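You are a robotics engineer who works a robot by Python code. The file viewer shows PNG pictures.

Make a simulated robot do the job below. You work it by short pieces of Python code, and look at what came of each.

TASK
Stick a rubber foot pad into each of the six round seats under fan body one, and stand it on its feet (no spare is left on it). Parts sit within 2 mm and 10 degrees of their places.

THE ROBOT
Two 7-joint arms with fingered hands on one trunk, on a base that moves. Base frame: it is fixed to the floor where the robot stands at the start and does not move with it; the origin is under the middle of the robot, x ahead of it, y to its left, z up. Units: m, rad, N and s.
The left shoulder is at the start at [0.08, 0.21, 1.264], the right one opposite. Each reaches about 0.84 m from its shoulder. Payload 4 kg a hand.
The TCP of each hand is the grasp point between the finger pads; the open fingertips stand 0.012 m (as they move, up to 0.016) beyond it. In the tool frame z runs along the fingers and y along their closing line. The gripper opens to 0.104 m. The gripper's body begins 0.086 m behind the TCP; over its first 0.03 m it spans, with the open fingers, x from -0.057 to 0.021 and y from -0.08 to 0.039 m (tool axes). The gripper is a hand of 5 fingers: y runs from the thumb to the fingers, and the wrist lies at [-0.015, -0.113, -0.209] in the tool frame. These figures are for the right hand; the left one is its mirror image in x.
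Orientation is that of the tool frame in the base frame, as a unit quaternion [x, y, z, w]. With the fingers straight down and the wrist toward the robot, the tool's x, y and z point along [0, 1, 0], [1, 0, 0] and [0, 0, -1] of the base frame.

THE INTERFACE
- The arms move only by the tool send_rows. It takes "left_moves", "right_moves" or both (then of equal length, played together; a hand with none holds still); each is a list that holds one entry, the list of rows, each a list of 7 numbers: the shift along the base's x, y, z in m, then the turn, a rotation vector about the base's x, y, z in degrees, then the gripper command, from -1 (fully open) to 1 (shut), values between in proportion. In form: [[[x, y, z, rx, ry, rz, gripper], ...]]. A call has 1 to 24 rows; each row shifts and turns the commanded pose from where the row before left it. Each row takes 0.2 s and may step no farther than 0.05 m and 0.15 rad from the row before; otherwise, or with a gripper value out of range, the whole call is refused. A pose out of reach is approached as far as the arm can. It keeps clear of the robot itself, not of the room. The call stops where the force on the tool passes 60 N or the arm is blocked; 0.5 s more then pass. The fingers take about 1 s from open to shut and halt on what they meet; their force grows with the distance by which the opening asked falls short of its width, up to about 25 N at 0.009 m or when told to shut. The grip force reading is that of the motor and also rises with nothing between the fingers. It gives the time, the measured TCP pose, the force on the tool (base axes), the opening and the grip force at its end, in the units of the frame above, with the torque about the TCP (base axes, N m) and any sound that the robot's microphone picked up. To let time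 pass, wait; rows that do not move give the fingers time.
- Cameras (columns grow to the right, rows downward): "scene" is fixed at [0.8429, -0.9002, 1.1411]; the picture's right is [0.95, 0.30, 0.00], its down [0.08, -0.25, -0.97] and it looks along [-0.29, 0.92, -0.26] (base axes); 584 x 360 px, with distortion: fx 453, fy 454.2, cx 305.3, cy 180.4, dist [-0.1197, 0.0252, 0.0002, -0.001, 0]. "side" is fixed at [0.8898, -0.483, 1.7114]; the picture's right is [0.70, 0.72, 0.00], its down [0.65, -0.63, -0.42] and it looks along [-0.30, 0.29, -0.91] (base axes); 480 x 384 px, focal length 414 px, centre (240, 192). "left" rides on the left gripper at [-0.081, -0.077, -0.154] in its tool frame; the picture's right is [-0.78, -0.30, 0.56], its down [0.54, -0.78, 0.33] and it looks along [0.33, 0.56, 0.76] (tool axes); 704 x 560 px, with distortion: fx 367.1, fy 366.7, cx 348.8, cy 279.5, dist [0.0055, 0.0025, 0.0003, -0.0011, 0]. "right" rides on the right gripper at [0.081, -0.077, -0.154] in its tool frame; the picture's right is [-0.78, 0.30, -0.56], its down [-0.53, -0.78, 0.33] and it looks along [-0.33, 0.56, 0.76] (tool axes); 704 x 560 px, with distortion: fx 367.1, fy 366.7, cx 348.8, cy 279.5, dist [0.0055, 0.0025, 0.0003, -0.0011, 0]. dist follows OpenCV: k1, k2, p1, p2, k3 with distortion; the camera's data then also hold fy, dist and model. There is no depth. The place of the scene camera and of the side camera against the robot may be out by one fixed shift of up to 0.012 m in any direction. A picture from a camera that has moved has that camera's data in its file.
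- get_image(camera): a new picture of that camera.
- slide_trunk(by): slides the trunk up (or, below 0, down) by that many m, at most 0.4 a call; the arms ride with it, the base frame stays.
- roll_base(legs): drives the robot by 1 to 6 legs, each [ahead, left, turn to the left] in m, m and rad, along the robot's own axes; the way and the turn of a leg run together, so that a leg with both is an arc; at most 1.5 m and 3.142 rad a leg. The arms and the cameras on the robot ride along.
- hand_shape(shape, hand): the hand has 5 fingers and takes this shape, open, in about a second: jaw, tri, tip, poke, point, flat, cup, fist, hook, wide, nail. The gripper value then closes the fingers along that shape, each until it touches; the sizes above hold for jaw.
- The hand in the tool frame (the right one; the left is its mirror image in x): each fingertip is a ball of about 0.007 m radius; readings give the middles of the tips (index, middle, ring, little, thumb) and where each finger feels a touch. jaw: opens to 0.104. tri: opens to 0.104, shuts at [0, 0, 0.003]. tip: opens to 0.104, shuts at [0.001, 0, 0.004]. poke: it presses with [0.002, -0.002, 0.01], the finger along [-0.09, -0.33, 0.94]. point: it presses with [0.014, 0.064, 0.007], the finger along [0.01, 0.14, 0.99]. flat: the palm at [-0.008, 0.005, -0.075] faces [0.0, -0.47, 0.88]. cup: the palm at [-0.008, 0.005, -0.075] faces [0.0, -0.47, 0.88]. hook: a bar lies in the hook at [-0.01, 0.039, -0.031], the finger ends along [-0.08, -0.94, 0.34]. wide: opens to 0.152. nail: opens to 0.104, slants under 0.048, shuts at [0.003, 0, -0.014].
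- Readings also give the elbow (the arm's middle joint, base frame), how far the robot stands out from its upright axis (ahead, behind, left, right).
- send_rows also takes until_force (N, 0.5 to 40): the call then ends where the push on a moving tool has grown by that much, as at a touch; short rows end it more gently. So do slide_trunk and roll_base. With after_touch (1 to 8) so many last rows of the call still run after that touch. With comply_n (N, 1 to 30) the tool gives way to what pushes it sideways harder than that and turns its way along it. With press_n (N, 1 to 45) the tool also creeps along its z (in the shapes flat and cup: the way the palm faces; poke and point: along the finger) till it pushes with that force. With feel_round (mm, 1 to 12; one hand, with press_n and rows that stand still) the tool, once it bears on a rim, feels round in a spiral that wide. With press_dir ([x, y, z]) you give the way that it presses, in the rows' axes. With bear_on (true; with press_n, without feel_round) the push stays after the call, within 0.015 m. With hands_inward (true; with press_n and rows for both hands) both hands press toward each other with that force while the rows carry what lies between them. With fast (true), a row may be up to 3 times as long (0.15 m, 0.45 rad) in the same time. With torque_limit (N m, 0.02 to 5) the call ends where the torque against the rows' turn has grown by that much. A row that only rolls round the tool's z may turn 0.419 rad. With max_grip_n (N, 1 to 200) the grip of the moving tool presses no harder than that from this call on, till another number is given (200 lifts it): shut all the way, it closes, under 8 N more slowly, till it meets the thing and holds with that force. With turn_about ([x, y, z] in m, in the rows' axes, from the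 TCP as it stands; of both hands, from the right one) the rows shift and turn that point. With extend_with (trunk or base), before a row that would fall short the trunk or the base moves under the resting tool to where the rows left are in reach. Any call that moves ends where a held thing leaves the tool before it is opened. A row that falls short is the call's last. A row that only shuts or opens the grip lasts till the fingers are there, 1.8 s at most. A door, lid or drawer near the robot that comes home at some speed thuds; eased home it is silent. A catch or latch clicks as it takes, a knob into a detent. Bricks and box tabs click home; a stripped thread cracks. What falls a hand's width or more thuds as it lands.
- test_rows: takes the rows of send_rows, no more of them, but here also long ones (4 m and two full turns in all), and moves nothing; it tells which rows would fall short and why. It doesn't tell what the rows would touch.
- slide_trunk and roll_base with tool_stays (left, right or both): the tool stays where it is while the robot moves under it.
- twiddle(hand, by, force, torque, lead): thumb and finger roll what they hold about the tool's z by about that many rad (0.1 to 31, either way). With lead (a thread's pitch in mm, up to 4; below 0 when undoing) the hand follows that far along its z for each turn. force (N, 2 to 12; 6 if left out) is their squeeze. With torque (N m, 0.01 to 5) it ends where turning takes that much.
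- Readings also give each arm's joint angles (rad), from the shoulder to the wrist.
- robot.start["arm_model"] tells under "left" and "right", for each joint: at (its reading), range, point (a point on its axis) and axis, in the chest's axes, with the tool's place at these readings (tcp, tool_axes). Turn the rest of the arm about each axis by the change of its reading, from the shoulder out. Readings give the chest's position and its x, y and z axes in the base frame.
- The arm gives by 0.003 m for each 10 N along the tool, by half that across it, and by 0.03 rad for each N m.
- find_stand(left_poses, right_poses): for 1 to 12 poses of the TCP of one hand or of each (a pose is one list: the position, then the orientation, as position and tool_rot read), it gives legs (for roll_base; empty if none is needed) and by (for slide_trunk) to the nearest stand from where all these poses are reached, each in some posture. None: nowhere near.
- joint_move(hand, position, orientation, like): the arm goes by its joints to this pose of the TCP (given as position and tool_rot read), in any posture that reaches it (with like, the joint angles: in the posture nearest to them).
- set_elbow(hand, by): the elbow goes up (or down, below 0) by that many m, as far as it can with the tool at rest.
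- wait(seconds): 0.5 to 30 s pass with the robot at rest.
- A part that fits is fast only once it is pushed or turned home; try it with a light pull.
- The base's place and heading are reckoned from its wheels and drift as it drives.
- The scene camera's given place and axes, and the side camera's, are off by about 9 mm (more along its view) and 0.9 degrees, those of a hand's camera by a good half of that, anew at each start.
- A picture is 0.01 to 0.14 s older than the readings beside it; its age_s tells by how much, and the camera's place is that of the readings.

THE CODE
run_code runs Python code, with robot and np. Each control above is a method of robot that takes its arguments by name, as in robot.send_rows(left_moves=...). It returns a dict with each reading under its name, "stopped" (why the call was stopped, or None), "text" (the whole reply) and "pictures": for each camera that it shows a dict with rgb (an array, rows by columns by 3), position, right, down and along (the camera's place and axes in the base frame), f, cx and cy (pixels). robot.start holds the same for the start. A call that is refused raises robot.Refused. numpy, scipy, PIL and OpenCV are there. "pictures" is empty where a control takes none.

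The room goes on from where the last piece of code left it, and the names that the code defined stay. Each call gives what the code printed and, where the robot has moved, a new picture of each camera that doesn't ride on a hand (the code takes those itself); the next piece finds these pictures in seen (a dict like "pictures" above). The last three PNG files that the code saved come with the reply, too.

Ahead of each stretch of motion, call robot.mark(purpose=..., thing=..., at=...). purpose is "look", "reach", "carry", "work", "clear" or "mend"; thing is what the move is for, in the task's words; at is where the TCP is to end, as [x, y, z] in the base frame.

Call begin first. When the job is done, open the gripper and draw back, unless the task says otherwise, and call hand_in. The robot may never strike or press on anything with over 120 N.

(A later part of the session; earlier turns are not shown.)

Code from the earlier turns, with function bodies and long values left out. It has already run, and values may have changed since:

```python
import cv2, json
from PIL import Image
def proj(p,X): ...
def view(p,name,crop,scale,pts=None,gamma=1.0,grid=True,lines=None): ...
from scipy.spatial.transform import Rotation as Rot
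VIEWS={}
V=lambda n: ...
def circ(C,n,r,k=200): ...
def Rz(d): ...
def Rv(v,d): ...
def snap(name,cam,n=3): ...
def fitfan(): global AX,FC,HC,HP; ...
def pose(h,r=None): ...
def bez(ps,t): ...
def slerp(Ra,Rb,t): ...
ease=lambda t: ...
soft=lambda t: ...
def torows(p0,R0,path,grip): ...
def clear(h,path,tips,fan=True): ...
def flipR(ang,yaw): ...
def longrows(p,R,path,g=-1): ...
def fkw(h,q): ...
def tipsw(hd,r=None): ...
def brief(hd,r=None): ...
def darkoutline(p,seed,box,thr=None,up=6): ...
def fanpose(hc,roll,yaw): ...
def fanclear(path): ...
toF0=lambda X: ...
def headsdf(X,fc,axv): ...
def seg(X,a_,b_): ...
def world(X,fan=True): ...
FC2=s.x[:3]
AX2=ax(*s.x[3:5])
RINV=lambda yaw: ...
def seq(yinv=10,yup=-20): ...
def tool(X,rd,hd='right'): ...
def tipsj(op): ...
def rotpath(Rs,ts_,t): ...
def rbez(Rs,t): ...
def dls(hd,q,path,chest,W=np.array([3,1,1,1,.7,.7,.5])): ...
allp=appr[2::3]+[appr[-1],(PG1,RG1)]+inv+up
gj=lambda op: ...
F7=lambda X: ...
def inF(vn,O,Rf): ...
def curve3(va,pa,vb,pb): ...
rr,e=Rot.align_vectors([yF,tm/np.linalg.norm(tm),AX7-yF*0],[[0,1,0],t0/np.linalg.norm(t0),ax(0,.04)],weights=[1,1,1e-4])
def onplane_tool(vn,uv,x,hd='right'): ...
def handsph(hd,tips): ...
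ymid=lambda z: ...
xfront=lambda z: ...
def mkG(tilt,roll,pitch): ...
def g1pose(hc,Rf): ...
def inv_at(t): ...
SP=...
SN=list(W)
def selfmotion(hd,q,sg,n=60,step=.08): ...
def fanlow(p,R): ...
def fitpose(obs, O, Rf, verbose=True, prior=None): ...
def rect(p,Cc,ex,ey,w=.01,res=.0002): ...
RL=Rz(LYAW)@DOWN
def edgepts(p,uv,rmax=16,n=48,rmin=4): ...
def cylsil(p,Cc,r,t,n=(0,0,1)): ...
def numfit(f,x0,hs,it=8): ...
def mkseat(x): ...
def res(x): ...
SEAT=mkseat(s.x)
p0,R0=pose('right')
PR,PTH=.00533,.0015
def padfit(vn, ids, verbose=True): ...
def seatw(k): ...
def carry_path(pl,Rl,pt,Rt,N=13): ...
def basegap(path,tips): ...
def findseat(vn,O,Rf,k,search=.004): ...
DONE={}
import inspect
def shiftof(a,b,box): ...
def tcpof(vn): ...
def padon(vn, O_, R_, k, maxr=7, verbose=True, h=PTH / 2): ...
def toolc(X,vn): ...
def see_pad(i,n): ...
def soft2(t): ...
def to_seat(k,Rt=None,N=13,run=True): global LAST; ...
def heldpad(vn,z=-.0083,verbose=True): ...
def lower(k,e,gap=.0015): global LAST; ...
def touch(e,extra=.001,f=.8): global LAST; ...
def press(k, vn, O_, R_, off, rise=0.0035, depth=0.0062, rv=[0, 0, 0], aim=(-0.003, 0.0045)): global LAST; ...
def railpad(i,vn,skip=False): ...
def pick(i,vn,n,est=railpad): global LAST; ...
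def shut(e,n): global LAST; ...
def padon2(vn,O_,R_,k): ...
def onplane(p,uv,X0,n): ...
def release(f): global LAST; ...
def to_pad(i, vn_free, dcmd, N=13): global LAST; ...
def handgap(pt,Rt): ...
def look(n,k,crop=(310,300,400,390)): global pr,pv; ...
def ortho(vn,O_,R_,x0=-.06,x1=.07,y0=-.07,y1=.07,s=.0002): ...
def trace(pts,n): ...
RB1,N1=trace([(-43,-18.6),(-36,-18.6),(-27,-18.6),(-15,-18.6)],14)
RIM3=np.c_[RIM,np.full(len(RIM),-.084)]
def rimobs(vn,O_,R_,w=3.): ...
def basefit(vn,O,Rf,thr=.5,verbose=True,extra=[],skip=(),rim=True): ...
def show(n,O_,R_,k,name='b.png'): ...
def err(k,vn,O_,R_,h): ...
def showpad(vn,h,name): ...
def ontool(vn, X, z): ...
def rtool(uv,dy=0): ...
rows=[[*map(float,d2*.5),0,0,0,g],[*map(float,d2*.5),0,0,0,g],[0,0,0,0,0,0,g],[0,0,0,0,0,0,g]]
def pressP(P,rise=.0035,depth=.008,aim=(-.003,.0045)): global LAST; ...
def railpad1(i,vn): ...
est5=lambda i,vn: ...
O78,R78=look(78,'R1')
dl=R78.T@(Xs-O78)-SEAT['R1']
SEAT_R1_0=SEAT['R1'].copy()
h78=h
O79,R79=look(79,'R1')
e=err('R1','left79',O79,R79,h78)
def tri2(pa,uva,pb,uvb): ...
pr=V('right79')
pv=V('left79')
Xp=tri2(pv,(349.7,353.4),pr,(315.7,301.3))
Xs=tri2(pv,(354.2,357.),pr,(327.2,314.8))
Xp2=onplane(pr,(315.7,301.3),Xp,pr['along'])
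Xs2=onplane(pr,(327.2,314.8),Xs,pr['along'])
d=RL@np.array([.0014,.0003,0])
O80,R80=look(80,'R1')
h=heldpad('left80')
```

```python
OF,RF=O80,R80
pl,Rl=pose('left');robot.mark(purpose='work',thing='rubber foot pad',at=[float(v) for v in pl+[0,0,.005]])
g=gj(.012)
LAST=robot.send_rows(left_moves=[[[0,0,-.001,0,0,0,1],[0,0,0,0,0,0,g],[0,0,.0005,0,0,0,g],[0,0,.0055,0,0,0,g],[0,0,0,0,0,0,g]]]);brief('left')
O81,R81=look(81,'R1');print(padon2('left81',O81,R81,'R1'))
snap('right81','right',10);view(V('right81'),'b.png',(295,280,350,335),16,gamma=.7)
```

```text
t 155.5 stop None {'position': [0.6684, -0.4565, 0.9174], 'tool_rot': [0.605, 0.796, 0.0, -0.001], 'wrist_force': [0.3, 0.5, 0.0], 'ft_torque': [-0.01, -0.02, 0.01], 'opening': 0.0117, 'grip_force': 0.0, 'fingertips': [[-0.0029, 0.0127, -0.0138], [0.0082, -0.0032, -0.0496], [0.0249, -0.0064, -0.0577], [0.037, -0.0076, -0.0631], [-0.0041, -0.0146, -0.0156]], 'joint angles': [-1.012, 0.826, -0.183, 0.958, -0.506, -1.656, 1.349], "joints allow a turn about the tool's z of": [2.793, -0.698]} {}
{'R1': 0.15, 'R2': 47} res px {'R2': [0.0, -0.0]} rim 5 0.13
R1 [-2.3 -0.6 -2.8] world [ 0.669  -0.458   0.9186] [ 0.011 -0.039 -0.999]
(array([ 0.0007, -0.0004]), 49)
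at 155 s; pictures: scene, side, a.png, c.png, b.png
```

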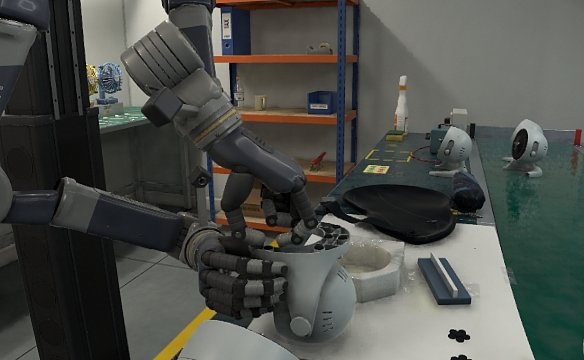

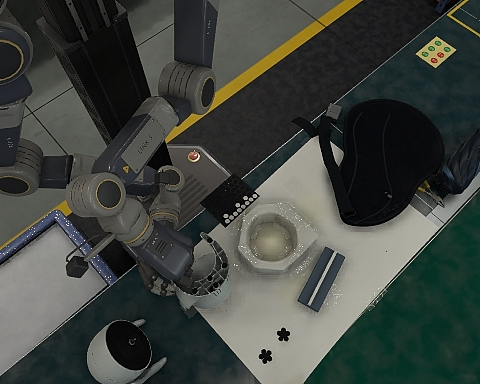

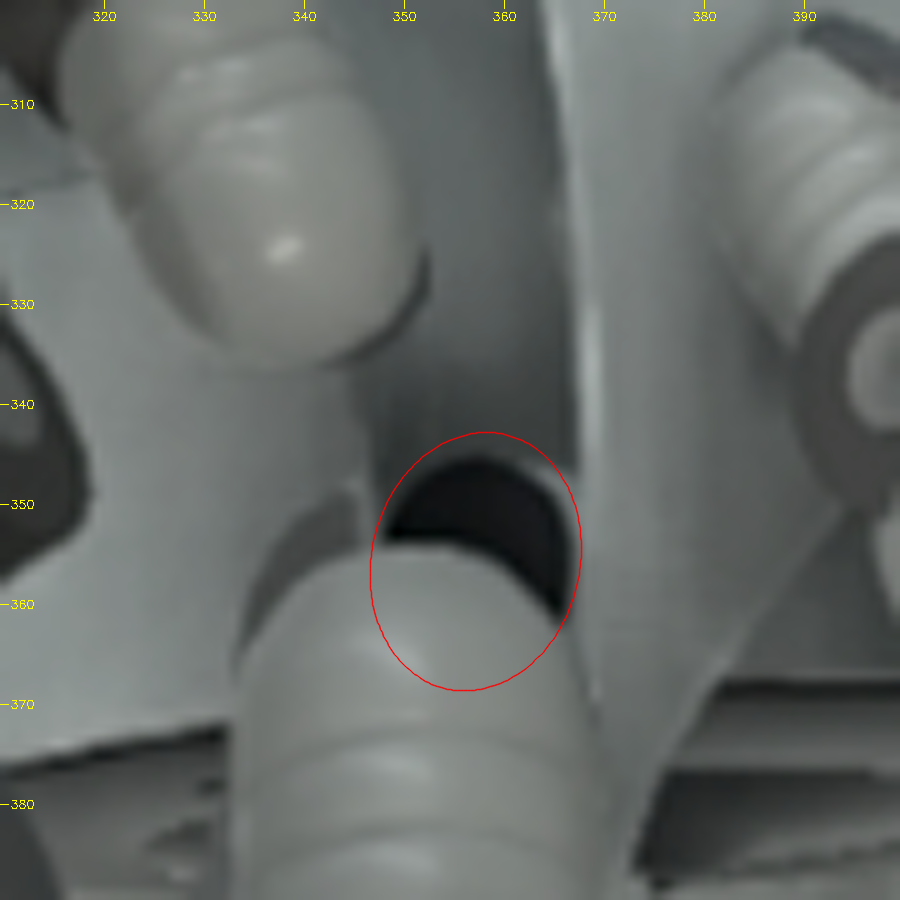

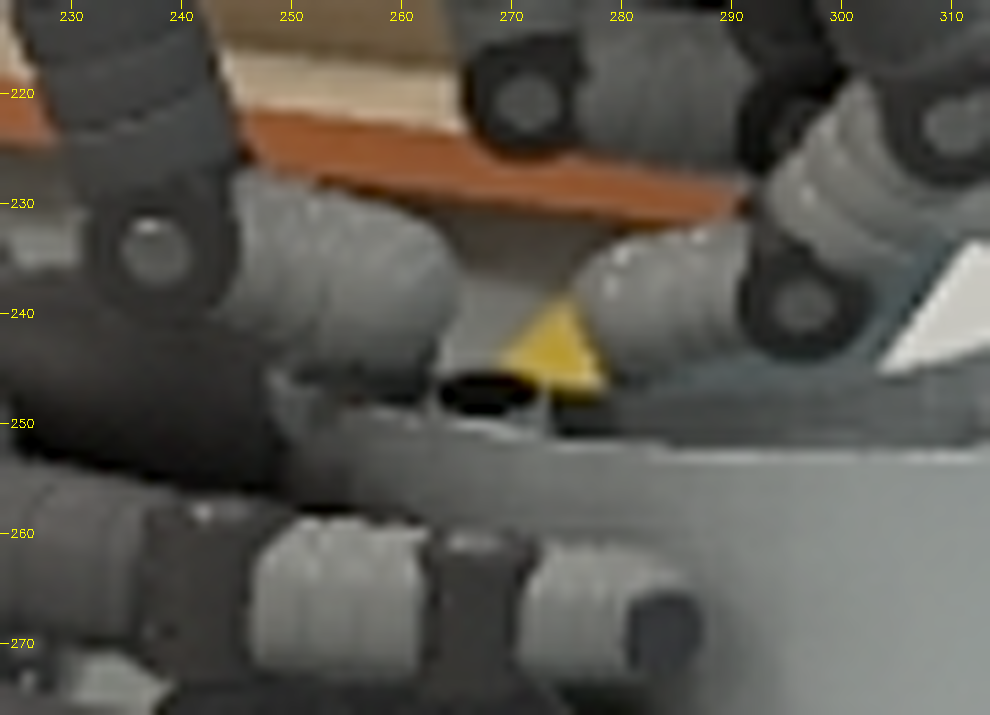

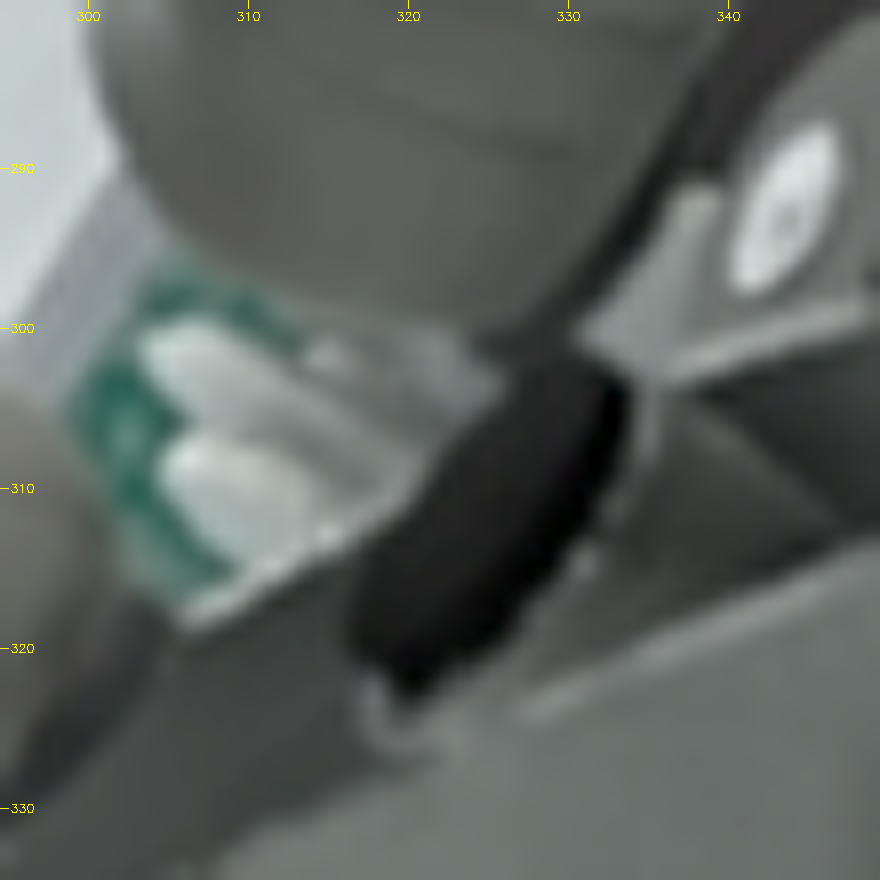

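```python
OF,RF=O81,R81;offR1=np.array([.0005,-.0004])
P=ontool('left81',O81+R81@(SEAT['R1']+np.r_[offR1,-PTH]),-.0028);print(P*1000)
dc=pressP(P,rise=0,depth=.0083)
O82,R82=look(82,'R1')
```

```text
[-1.6644 -0.4758 -2.8   ]
press move [-5.2 -0.  -3.8]
t 157.5 stop None {'position': [0.6649, -0.4562, 0.9091], 'tool_rot': [0.605, 0.796, 0.0, 0.003], 'wrist_force': [-0.5, 0.3, 9.6], 'mean force': [-0.4, -0.27, 9.41], 'ft_torque': [-0.03, -0.01, -0.02], 'opening': 0.0, 'grip_force': 3.0, 'fingertips': [[-0.0056, 0.0026, -0.0151], [0.0083, -0.004, -0.0528], [0.0255, -0.0061, -0.0601], [0.0362, -0.0069, -0.0662], [-0.0017, -0.0084, -0.0161]], 'touch': [[-0.0059, 0.0009, -0.0106], None, None, None, None], 'joint angles': [-1.019, 0.81, -0.185, 0.958, -0.51, -1.644, 1.368], "joints allow a turn about the tool's z of": [2.793, -0.698]} {}
right [-2.03, -0.95, -5.78] [-0.03, 0.01, 0.05] [0.0033, 0.0119, 0.0034]
{'R1': 0.11, 'R2': 44} res px {'R2': [0.1, -0.1]} rim 6 0.28
R1 [-3.9  1.7 -8.9] world [ 0.6662 -0.4586  0.9181] [ 0.019 -0.033 -0.999]
at 158 s; pictures: scene, side, a.png, b.png, c.png
```

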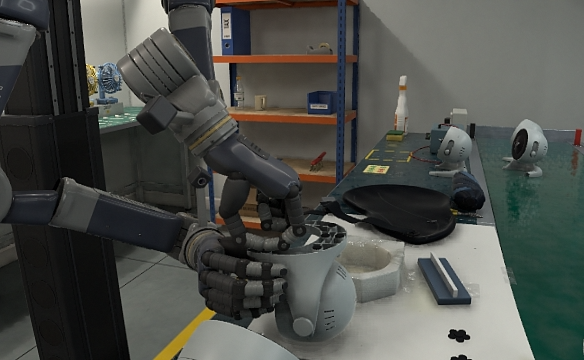

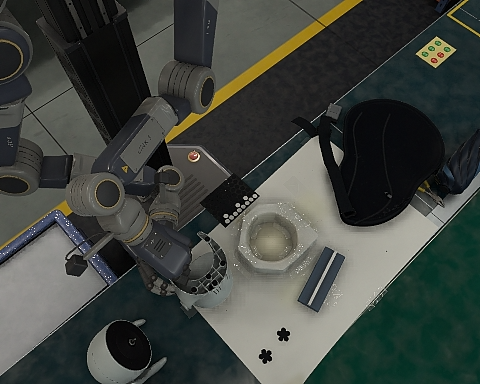

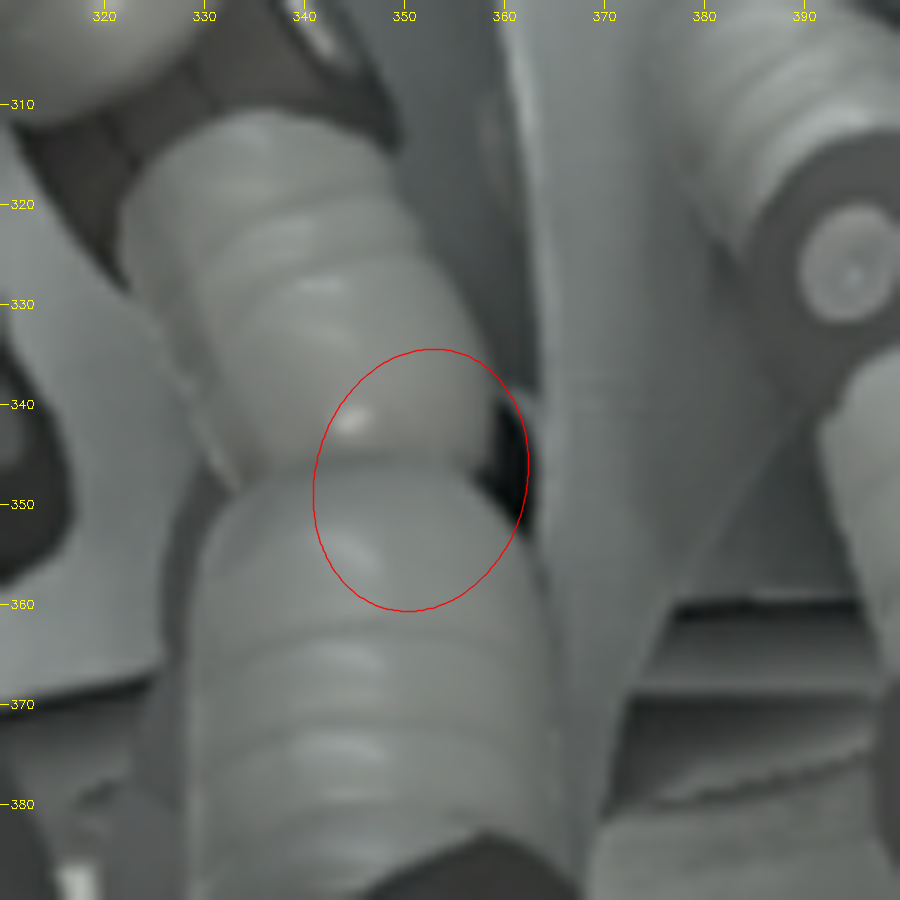

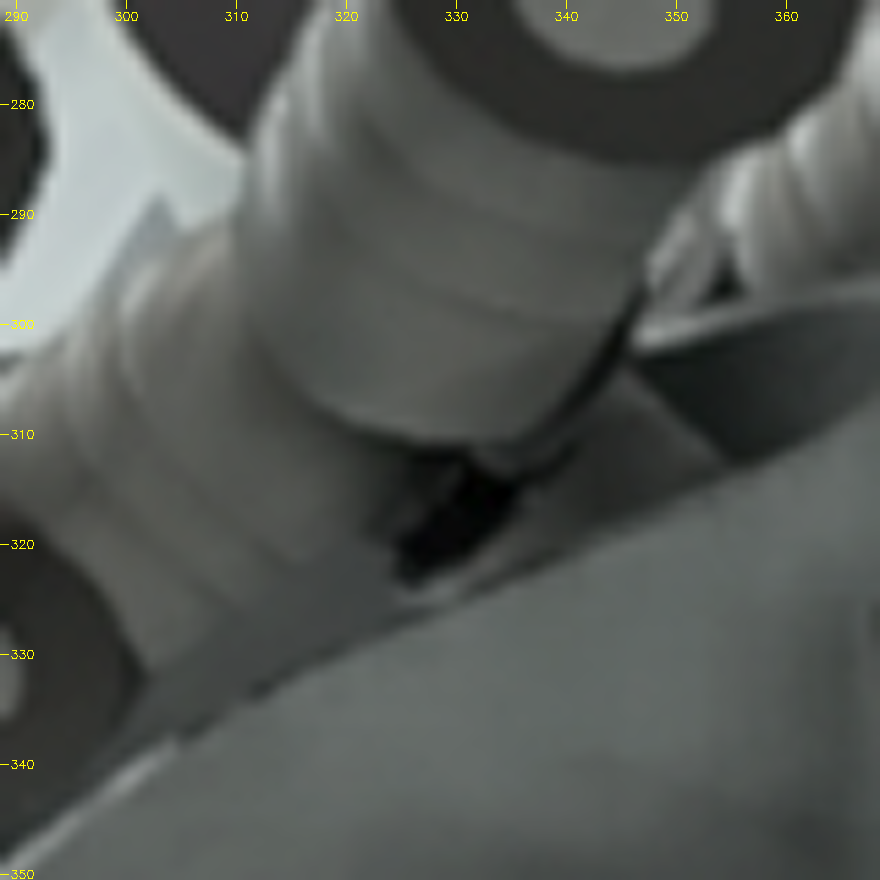

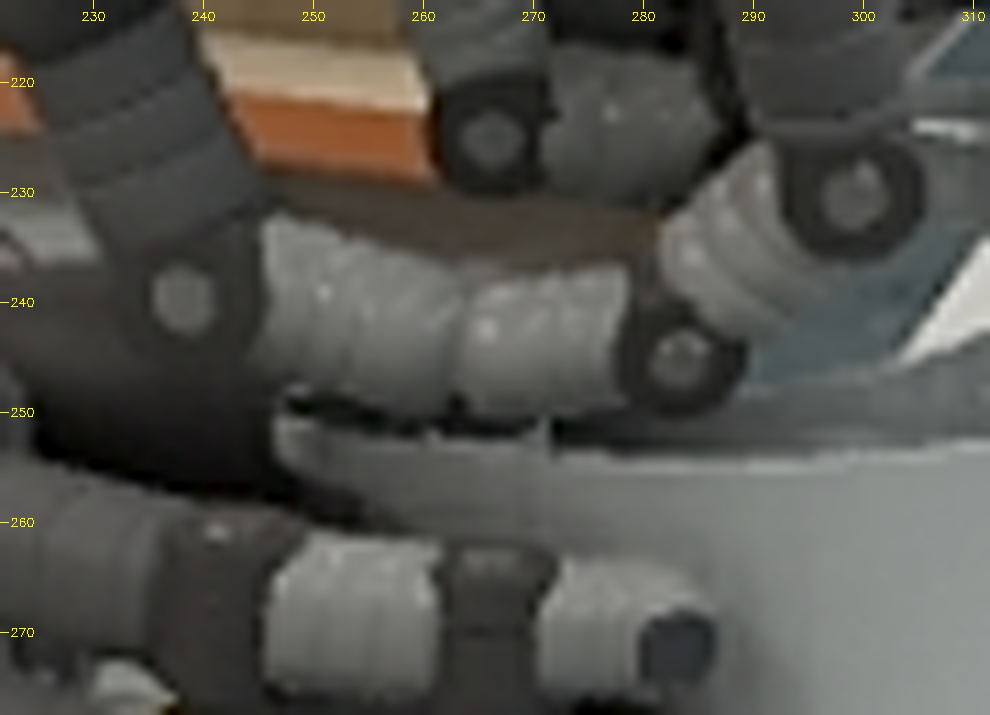

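```python
DONE['R1']=np.r_[offR1,0]
for n,v in VIEWS.items():
    if v['cam']=='right' and 'rd' in v and v['rd']['clock']<45:
        r=v['rd'];print(n,r['clock'],r['right_position'],r['right_tool_rot'],'F',r['right_wrist_force'],r.get('right_mean force'),'T',r['right_ft_torque'],r['right_opening'],np.array(r['right_fingertips'])[:,0].round(4).tolist())
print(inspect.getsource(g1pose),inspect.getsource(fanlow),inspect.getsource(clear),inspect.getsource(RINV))
print(np.shape(SP),np.array(SP).min(0),np.array(SP).max(0))
```

```text
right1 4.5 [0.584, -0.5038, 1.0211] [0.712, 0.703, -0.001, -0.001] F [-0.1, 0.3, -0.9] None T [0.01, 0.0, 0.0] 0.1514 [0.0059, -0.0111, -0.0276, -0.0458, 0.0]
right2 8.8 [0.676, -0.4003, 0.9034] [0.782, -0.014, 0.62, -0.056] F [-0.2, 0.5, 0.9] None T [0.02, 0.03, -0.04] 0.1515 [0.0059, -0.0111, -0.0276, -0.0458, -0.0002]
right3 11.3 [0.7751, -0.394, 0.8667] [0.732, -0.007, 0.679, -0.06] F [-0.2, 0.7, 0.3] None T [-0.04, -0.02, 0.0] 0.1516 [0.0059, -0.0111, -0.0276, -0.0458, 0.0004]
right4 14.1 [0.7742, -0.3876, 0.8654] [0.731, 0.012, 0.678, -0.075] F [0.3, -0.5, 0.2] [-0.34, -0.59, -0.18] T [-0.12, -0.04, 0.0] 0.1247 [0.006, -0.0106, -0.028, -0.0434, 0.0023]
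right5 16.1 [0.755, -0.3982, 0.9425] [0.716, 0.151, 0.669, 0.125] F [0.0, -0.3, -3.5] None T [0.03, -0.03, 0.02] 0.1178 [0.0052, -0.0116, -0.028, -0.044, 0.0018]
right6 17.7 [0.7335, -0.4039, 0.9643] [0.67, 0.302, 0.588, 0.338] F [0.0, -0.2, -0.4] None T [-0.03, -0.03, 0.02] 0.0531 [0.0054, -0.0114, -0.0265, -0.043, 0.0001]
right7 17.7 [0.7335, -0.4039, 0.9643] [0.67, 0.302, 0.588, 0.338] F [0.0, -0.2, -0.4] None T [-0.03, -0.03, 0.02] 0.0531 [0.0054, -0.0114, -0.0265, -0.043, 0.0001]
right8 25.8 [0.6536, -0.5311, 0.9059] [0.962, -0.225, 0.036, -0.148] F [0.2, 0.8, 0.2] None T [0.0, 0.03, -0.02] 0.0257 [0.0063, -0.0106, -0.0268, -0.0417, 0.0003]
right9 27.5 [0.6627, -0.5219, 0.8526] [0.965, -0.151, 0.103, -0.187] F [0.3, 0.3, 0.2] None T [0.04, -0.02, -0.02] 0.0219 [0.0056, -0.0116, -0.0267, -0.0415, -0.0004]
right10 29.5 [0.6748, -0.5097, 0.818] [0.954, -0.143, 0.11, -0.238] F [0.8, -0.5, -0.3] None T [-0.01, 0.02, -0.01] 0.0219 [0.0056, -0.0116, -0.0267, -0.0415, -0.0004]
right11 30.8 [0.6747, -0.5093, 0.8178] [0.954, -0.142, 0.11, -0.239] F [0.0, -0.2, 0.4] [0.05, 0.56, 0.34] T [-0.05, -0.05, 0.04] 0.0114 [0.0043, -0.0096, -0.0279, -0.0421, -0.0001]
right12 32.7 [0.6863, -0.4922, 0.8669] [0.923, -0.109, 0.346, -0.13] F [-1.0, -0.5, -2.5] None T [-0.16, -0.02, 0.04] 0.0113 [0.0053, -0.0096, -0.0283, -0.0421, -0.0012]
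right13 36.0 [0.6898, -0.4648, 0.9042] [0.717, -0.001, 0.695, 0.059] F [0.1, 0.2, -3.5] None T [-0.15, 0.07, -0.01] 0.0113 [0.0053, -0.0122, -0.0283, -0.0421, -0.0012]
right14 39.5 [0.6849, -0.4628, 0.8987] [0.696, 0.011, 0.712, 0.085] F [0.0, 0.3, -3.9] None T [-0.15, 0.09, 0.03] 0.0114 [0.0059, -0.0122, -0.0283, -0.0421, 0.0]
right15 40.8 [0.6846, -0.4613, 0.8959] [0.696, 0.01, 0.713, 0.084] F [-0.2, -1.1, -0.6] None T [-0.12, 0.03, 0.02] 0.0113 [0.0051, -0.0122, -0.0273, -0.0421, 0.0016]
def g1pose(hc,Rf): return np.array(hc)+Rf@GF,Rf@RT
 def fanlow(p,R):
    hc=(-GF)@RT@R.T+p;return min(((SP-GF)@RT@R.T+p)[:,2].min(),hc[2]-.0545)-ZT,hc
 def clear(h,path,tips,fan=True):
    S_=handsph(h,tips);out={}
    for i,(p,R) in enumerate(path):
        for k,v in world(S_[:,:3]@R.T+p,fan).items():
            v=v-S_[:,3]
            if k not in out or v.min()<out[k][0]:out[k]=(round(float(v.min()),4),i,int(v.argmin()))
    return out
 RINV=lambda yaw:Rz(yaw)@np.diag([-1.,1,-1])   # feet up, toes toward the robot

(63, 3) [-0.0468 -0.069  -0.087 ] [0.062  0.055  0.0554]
at 158 s; pictures: none, as the robot has not moved
```

```python
pl,Rl=pose('left',VIEWS['left81']['rd']);pl=pl+dc
pt=np.array([.665,-.335,.975]);N=7
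pre=[[0,0,.009,0,0,0,1]];p0=pl+[0,0,.009]
path=[(bez([p0,p0+[0,0,.045],pt+[0,-.05,0],pt],soft2(t)),Rl) for t in np.arange(1,N+1)/N]
robot.mark(purpose='clear',thing='rubber foot pad',at=[float(v) for v in pt])
LAST=robot.send_rows(left_moves=[pre+torows(p0,Rl,path,[1]+[gj(.03)]*(N-1))+[[0,0,0,0,0,0,gj(.03)]]]);brief('left');brief('right')
SEAT['R1']=SEAT_R1_0
snap('left83','left',10);snap('right83','right',8);snap('scene83','scene',8);snap('side83','side',8)
O83,R83,use=basefit('left83',O81,R81);print(O83,R83[:,2])
print({k:padon2('left83',O83,R83,k) for k in SN})
pv=V('left83');view(pv,'a.png',(390,170,690,430),4.5,gamma=.7)
ims=[]
for k in SN:
    S=O83+R83@SEAT[k];u,v=proj(pv,S)[0].astype(int);ims.append(view(pv,None,(u-18,v-18,u+18,v+18),13,gamma=.55))
Image.fromarray(np.vstack([np.hstack(ims[:3]),np.hstack(ims[3:])])).save('b.png')
```

```text
t 159.5 stop None {'position': [0.6647, -0.3342, 0.971], 'tool_rot': [0.605, 0.796, 0.0, 0.0], 'wrist_force': [-0.2, 0.0, -0.3], 'ft_torque': [0.02, 0.0, 0.03], 'opening': 0.0297, 'grip_force': 0.0, 'fingertips': [[-0.0019, 0.022, -0.0145], [0.0086, -0.0037, -0.0472], [0.0251, -0.0075, -0.0553], [0.0369, -0.0078, -0.0626], [-0.0019, -0.0225, -0.0144]], 'joint angles': [-0.834, 0.583, -0.183, 1.569, -0.543, -1.887, 1.038], "joints allow a turn about the tool's z of": [4.363, -2.269]} {}
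t 159.5 stop None {'position': [0.6848, -0.4624, 0.8976], 'tool_rot': [0.696, 0.009, 0.713, 0.082], 'wrist_force': [0.8, 0.8, -0.5], 'ft_torque': [-0.1, 0.01, 0.01], 'opening': 0.0108, 'grip_force': 24.2, 'fingertips': [[0.0038, 0.011, 0.0028], [-0.0117, 0.0121, 0.0024], [-0.0268, 0.0103, -0.0002], [-0.0421, 0.0102, -0.0116], [-0.0012, -0.0117, 0.0022]], 'touch': [[0.0047, 0.0076, 0.0027], [-0.0107, 0.0074, 0.004], [-0.0261, 0.0048, 0.002], None, [0.0003, -0.0078, 0.0019]], 'joint angles': [-1.482, -0.267, 0.559, 1.323, 1.649, 1.646, 0.382]} {}
{'M1': 72, 'M2': 72, 'L2': 60, 'L1': 72, 'R2': 58, 'R1': 44} res px {'M1': [0.3, 0.3], 'M2': [-0.1, 0.2], 'L2': [-0.2, 0.1], 'L1': [-0.1, -0.7], 'R2': [-0.8, 0.1], 'R1': [-0.6, 0.5]} rim 96 0.25
[ 0.7062 -0.413   0.8341] [ 0.0561 -0.0468 -0.9973]
{'R1': (array([ 0.0004, -0.0007]), 45), 'R2': (array([ 0.0004, -0.0002]), 58), 'M1': (array([0.0001, 0.0006]), 72), 'M2': (array([0.0001, 0.0005]), 72), 'L2': (array([-0.0006,  0.0008]), 58), 'L1': (array([0.0013, 0.0007]), 72)}
at 160 s; pictures: scene, side, a.png, b.png
```

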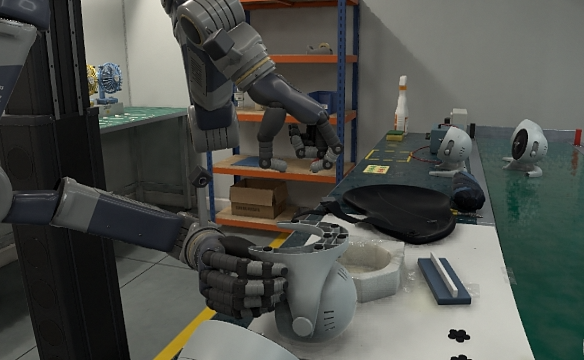

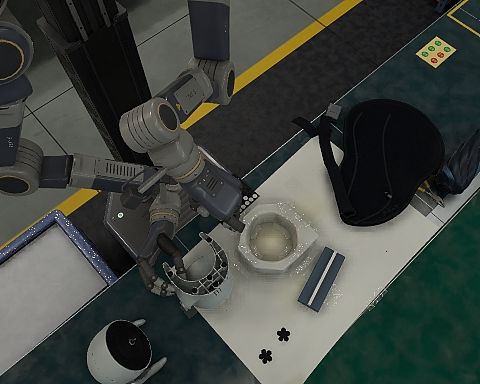

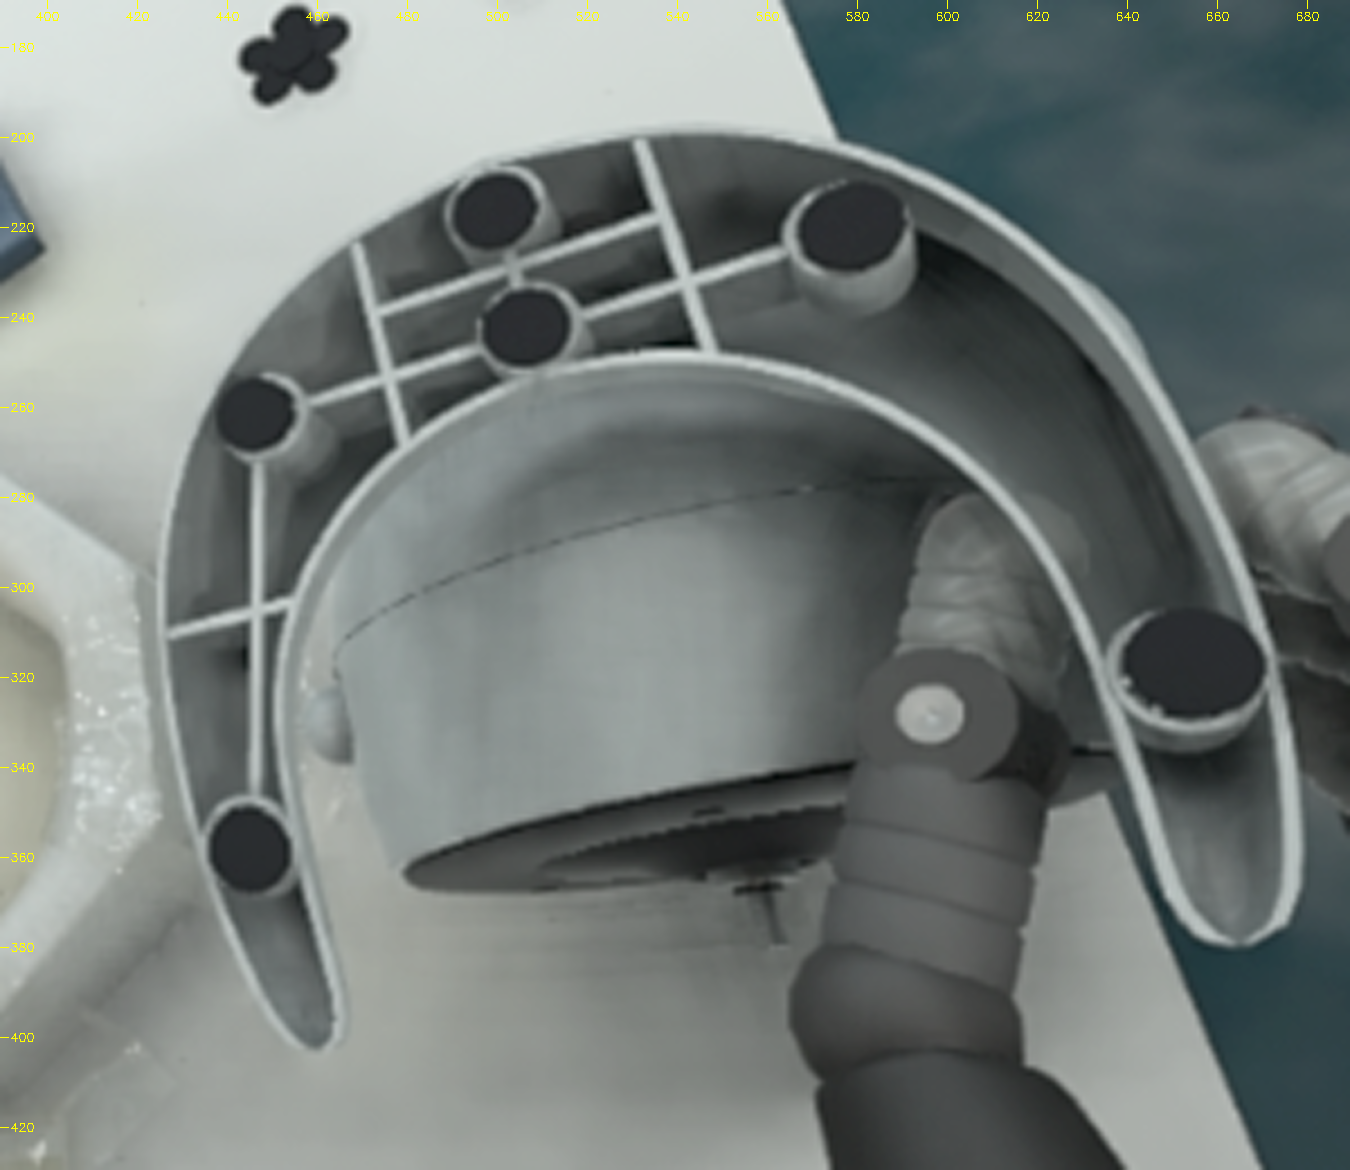

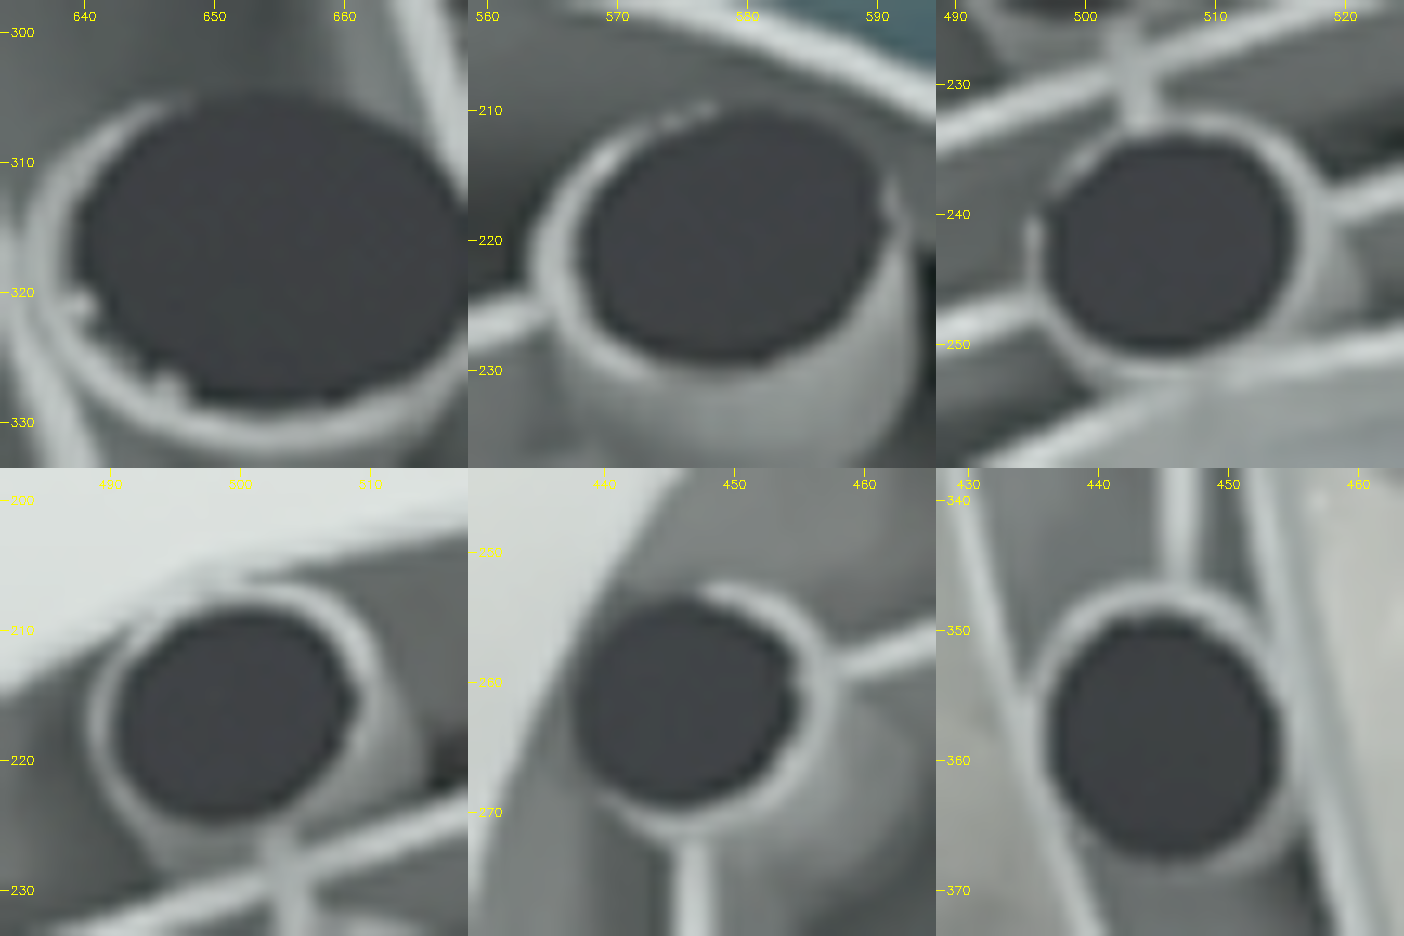

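```python
def plan(vn,z,x0=.5,x1=.85,y0=-.68,y1=-.12,s=.0005):
    p=V(vn);ys=np.arange(y1,y0,-s);xs=np.arange(x1,x0,-s);Y,X=np.meshgrid(ys,xs)
    uv=proj(p,np.c_[X.ravel(),Y.ravel(),np.full(X.size,z)]).astype(np.float32)
    im=cv2.remap(p['rgb'],uv[:,0].reshape(X.shape),uv[:,1].reshape(X.shape),cv2.INTER_CUBIC);im=(255*(im/255.)**.7).astype(np.uint8)
    for x in np.arange(.55,.851,.05):r=int((x1-x)/s);cv2.line(im,(0,r),(im.shape[1],r),(255,255,0),1);cv2.putText(im,'%.2f'%x,(2,r-3),0,.4,(255,0,0),1)
    for y in np.arange(-.65,-.12,.05):c=int((y1-y)/s);cv2.line(im,(c,0),(c,im.shape[0]),(255,255,0),1);cv2.putText(im,'%.2f'%y,(c+2,12),0,.4,(255,0,0),1)
    return im
print([k for k in VIEWS if k.startswith('side')])
snap('side83','side',10)
Image.fromarray(plan('side65' if 'side65' in VIEWS else 'side83',.782)).save('a.png')
Image.fromarray(plan([k for k in VIEWS if k.startswith('side')][0],.782)).save('b.png')
Image.fromarray(plan('left83',.782)).save('c.png')
```

```text
['side0', 'side1', 'side2', 'side3', 'side4', 'side6', 'side7', 'side8', 'side9', 'side10', 'side11', 'side12', 'side13', 'side14', 'side16', 'side21', 'side83']
at 160 s; pictures: a.png, b.png, c.png
```

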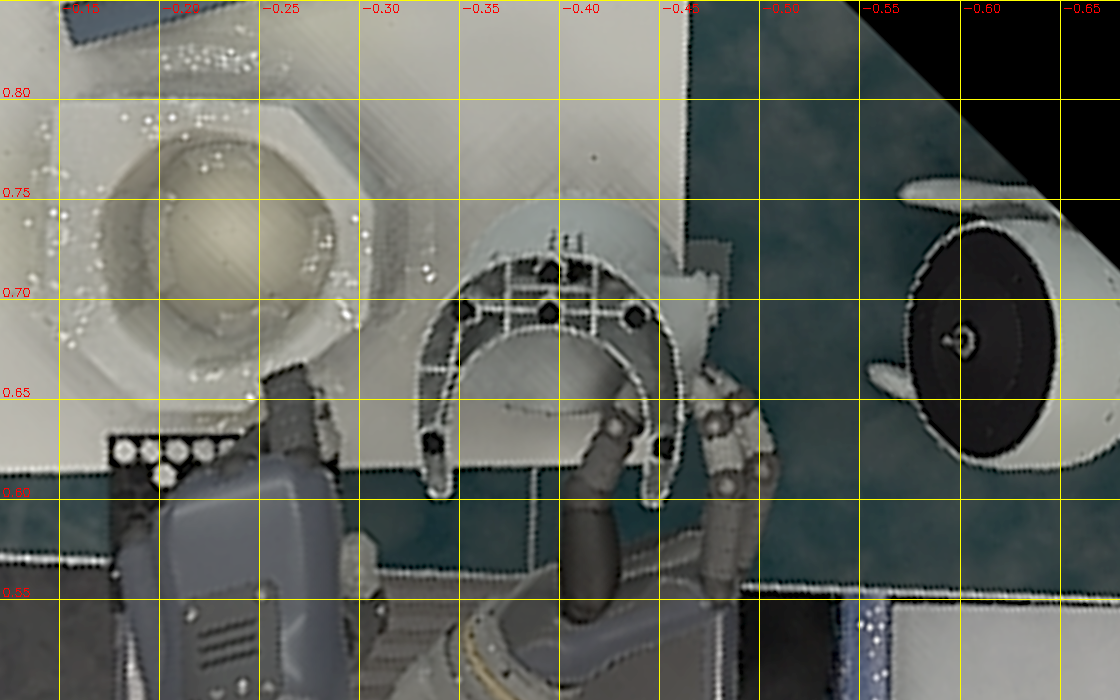

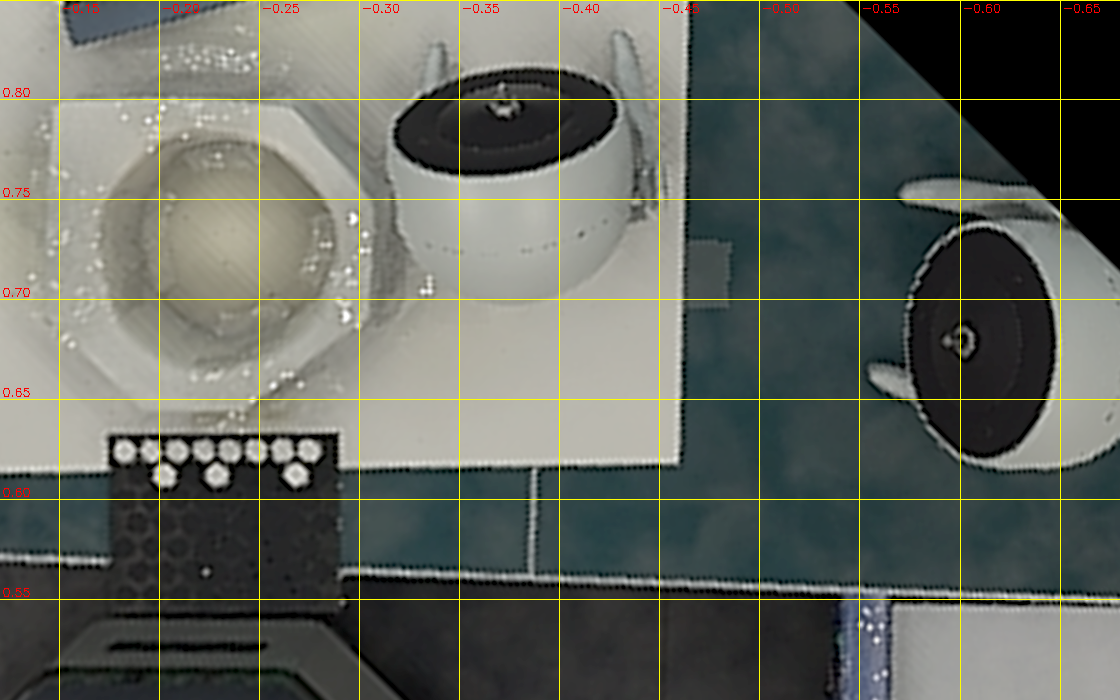

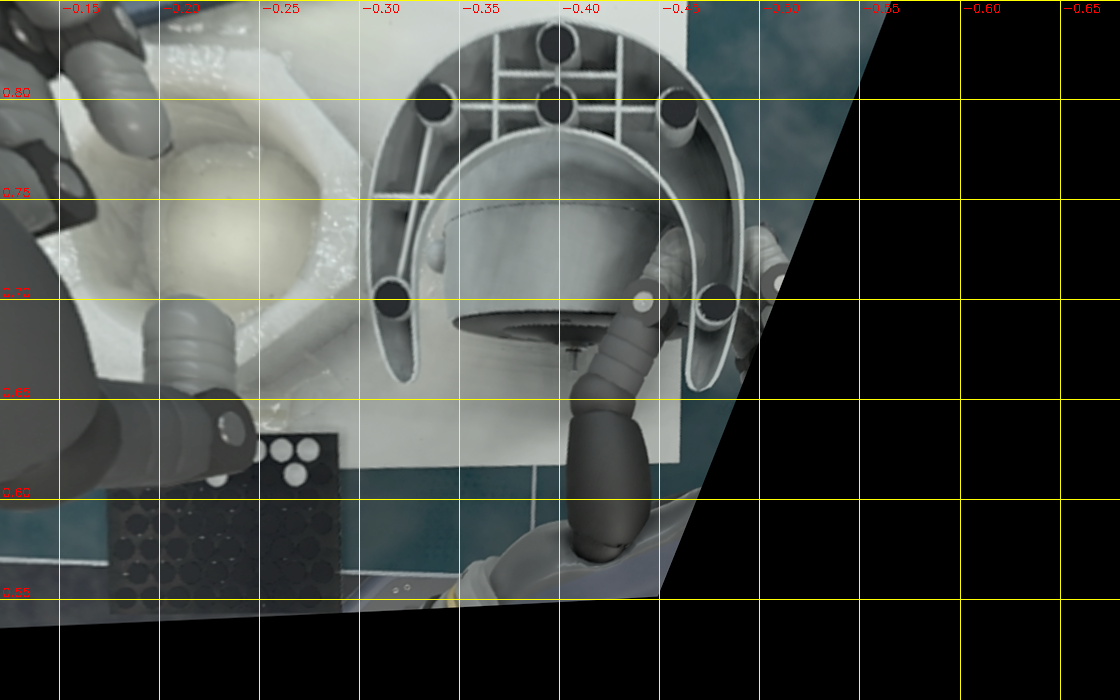

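```python
pR,RR=tcpof('right83');pR=(pR+pose('right')[0]+np.array([.6838,-.462,.8959]))/3;RR=pose('right')[1]
OF,RF=O83+[0,0,.0015],R83
GF=RF.T@(pR-OF);RT=RF.T@RR;print('GF',GF.round(4));print(RT.round(3))
print('fan yaw',np.degrees(np.arctan2(-RF[1,0],-RF[0,0])))
BASE=np.r_[RIM3[:40],RIM3[:40]*[1,-1,1],[[.06,.046,-.084],[.06,-.046,-.084],[-.049,0,-.084],[-.044,.02,-.084],[-.044,-.02,-.084],[-.035,.037,-.084],[-.035,-.037,-.084]]]
BASE[:80,1]*=1.012
PADS=np.concatenate([circ(SEAT[k]+[0,0,-PTH],[0,0,1],PR,12) for k in SN]);FPTS=np.r_[BASE,PADS]
def Rfan(th,yaw,pitch=0):  # th: roll from feet-up; pitch: hand tipped down
    return Rz(yaw)@Rot.from_euler('y',pitch,degrees=True).as_matrix()@Rot.from_euler('x',-th,degrees=True).as_matrix()@np.diag([-1.,1,-1])
def lowest(hc,Rf):
    W=hc+FPTS@Rf.T;i=W[:,2].argmin();return min(W[i,2],hc[2]-.055),W[i]
ZM=.7815
def pivot_path(hc,Rfs,R0):
    # the lowest point of the base stays where it is on the mat
    out=[];Rp=R0
    for Rf in Rfs:
        for u in np.linspace(0,1,9)[1:]:
            Rq=slerp(R0,Rf,u);i=(FPTS@Rq.T)[:,2].argmin();c=hc+Rp@FPTS[i];hc=c-Rq@FPTS[i];hc[2]+=ZM-(hc+FPTS@Rq.T)[:,2].min();Rp=Rq
        R0=Rf;out.append((hc.copy(),Rf))
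    return out
tipsR=np.array(LAST['right_fingertips'])
YAW=-6;HF=np.array([.672,-.385,ZM+.0855])
for pitch in (0,4,8):
    back=pivot_path(HF+0,[Rfan(t,YAW,pitch) for t in np.arange(180,104,-7.5)],Rfan(180,YAW,pitch))
    tp=[g1pose(*b) for b in back]
    print(pitch,clear('right',tp,tipsR,False))
for (hc,Rf),(p,R) in zip(back,tp):print(hc.round(3),p.round(3),lowest(hc,Rf)[1].round(3),'gap to fan2',(headsdf(hc[None],FC2,AX2)-.056).round(3),(world(hc[None],False)['fan2feet']-.056).round(3))
```

```text
GF [ 0.0165 -0.0525 -0.0602]
[[-0.036  0.071 -0.997]
 [ 0.084 -0.994 -0.074]
 [-0.996 -0.086  0.03 ]]
fan yaw -1.5175382527363805
0 {'bench': (0.0005, 0, 36), 'nest': (0.015, 0, 13), 'sheet': (0.001, 0, 0), 'fan2': (0.1148, 10, 27), 'fan2feet': (0.1315, 10, 33)}
4 {'bench': (0.0112, 0, 36), 'nest': (0.0169, 0, 13), 'sheet': (0.0113, 0, 0), 'fan2': (0.1151, 10, 27), 'fan2feet': (0.1329, 10, 33)}
8 {'bench': (0.0213, 0, 3), 'nest': (0.0192, 0, 13), 'sheet': (0.0193, 0, 3), 'fan2': (0.1157, 10, 27), 'fan2feet': (0.1346, 10, 33)}
[ 0.672 -0.385  0.873] [ 0.653 -0.33   0.815] [ 0.707 -0.388  0.781] gap to fan2 [0.13] [0.131]
[ 0.671 -0.396  0.875] [ 0.654 -0.334  0.825] [ 0.682 -0.427  0.782] gap to fan2 [0.119] [0.122]
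[ 0.67  -0.408  0.878] [ 0.655 -0.34   0.836] [ 0.682 -0.427  0.782] gap to fan2 [0.108] [0.113]
[ 0.669 -0.421  0.88 ] [ 0.656 -0.348  0.847] [ 0.664 -0.438  0.782] gap to fan2 [0.096] [0.104]
[ 0.668 -0.434  0.882] [ 0.656 -0.357  0.858] [ 0.66  -0.438  0.782] gap to fan2 [0.084] [0.094]
[ 0.667 -0.447  0.881] [ 0.656 -0.367  0.868] [ 0.66  -0.438  0.782] gap to fan2 [0.071] [0.084]
[ 0.665 -0.46   0.88 ] [ 0.656 -0.379  0.876] [ 0.654 -0.439  0.782] gap to fan2 [0.059] [0.073]
[ 0.663 -0.472  0.876] [ 0.656 -0.392  0.883] [ 0.654 -0.439  0.781] gap to fan2 [0.046] [0.062]
[ 0.661 -0.484  0.871] [ 0.655 -0.405  0.889] [ 0.654 -0.439  0.782] gap to fan2 [0.033] [0.05]
[ 0.659 -0.496  0.865] [ 0.654 -0.419  0.892] [ 0.654 -0.439  0.781] gap to fan2 [0.021] [0.038]
[ 0.657 -0.506  0.857] [ 0.653 -0.434  0.894] [ 0.65  -0.438  0.781] gap to fan2 [0.01] [0.026]
at 160 s; pictures: none, as the robot has not moved
```

```python
pl,Rl=pose('left');pt=np.array([.60,-.10,1.03]);N=8
path=[(bez([pl,pl+[0,.04,.04],pt],soft2(t)),Rl) for t in np.arange(1,N+1)/N]
rows=torows(pl,Rl,path,gj(.03))
print(robot.test_rows(left_moves=[rows])['text'].split('\n')[0])
robot.mark(purpose='clear',thing='fan body one',at=[float(v) for v in pt])
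LAST=robot.send_rows(left_moves=[rows]);brief('left')
YAW=-4;PIT=3;HF=np.array([.670,-.383,ZM+.0855])
back=pivot_path(HF+0,[Rfan(t,YAW,PIT) for t in np.arange(180,111,-6.8)],Rfan(180,YAW,PIT));piv=[g1pose(*b) for b in back[::-1]]
p0,R0=np.array([.6838,-.462,.8959]),pose('right')[1]
PS=np.array([piv[0][0][0],piv[0][0][1]-.004,.9235])
def swing(t,thmax):
    th=thmax*soft2(t);w=ease(min(1,th/60))
    Rf=Rot.from_rotvec((1-w)*Rot.from_matrix(RF@Rfan(0,YAW,PIT).T).as_rotvec()).as_matrix()@Rfan(th,YAW,PIT)
    p=p0+(PS-p0)*ease(min(1,th/75));p[2]=p0[2]+(PS[2]-p0[2])*min(1,np.sin(min(th,38)/38*np.pi/2)*.85+.15*min(1,t*8))
    return p,Rf@RT
N1=16;sw=[swing(t,78) for t in np.arange(1,N1+1)/N1]
def fanof(p,R):Rf=R@RT.T;return p-Rf@GF,Rf
print([round(lowest(*fanof(*q))[0]-ZM,4) for q in sw])
mid=[(PS,Rfan(t,YAW,PIT)@RT) for t in(85,92,99,106,112)]
allp=sw+mid+piv
print(clear('right',allp,tipsR,False))
print(robot.test_rows(right_moves=[torows(p0,R0,sw,1)])['text'])
sel=sw[3::4]+mid[1::2]+piv
rr=[];p,R=p0,R0
for q,Q in sel:rr.append([*map(float,q-p),*map(float,np.degrees(Rot.from_matrix(Q@R.T).as_rotvec())),1.]);p,R=q,Q
print(robot.test_rows(right_moves=[rr])['text'])
print(LAST['text'])
```

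```text
Traceback (most recent call last):
  File "code142", line 3, in <module>
    rows=torows(pl,Rl,path,gj(.03))
  File "code13", line 18, in torows
    a_=np.array(rows);assert np.linalg.norm(a_[:,:3],axis=1).max()<.05 and np.linalg.norm(a_[:,3:6],axis=1).max()<8.59,(np.linalg.norm(a_[:,:3],axis=1).max(),np.linalg.norm(a_[:,3:6],axis=1).max())
                             ^^^^^^^^^^^^^^^^^^^^^^^^^^^^^^^^^^^^^^^^^^^^^^^^^^^^^^^^^^^^^^^^^^^^^^^^^^^^^^^^^^^^^^^^^
AssertionError: (np.float64(0.050786620854791874), np.float64(0.0))
at 160 s; pictures: none, as the robot has not moved
```

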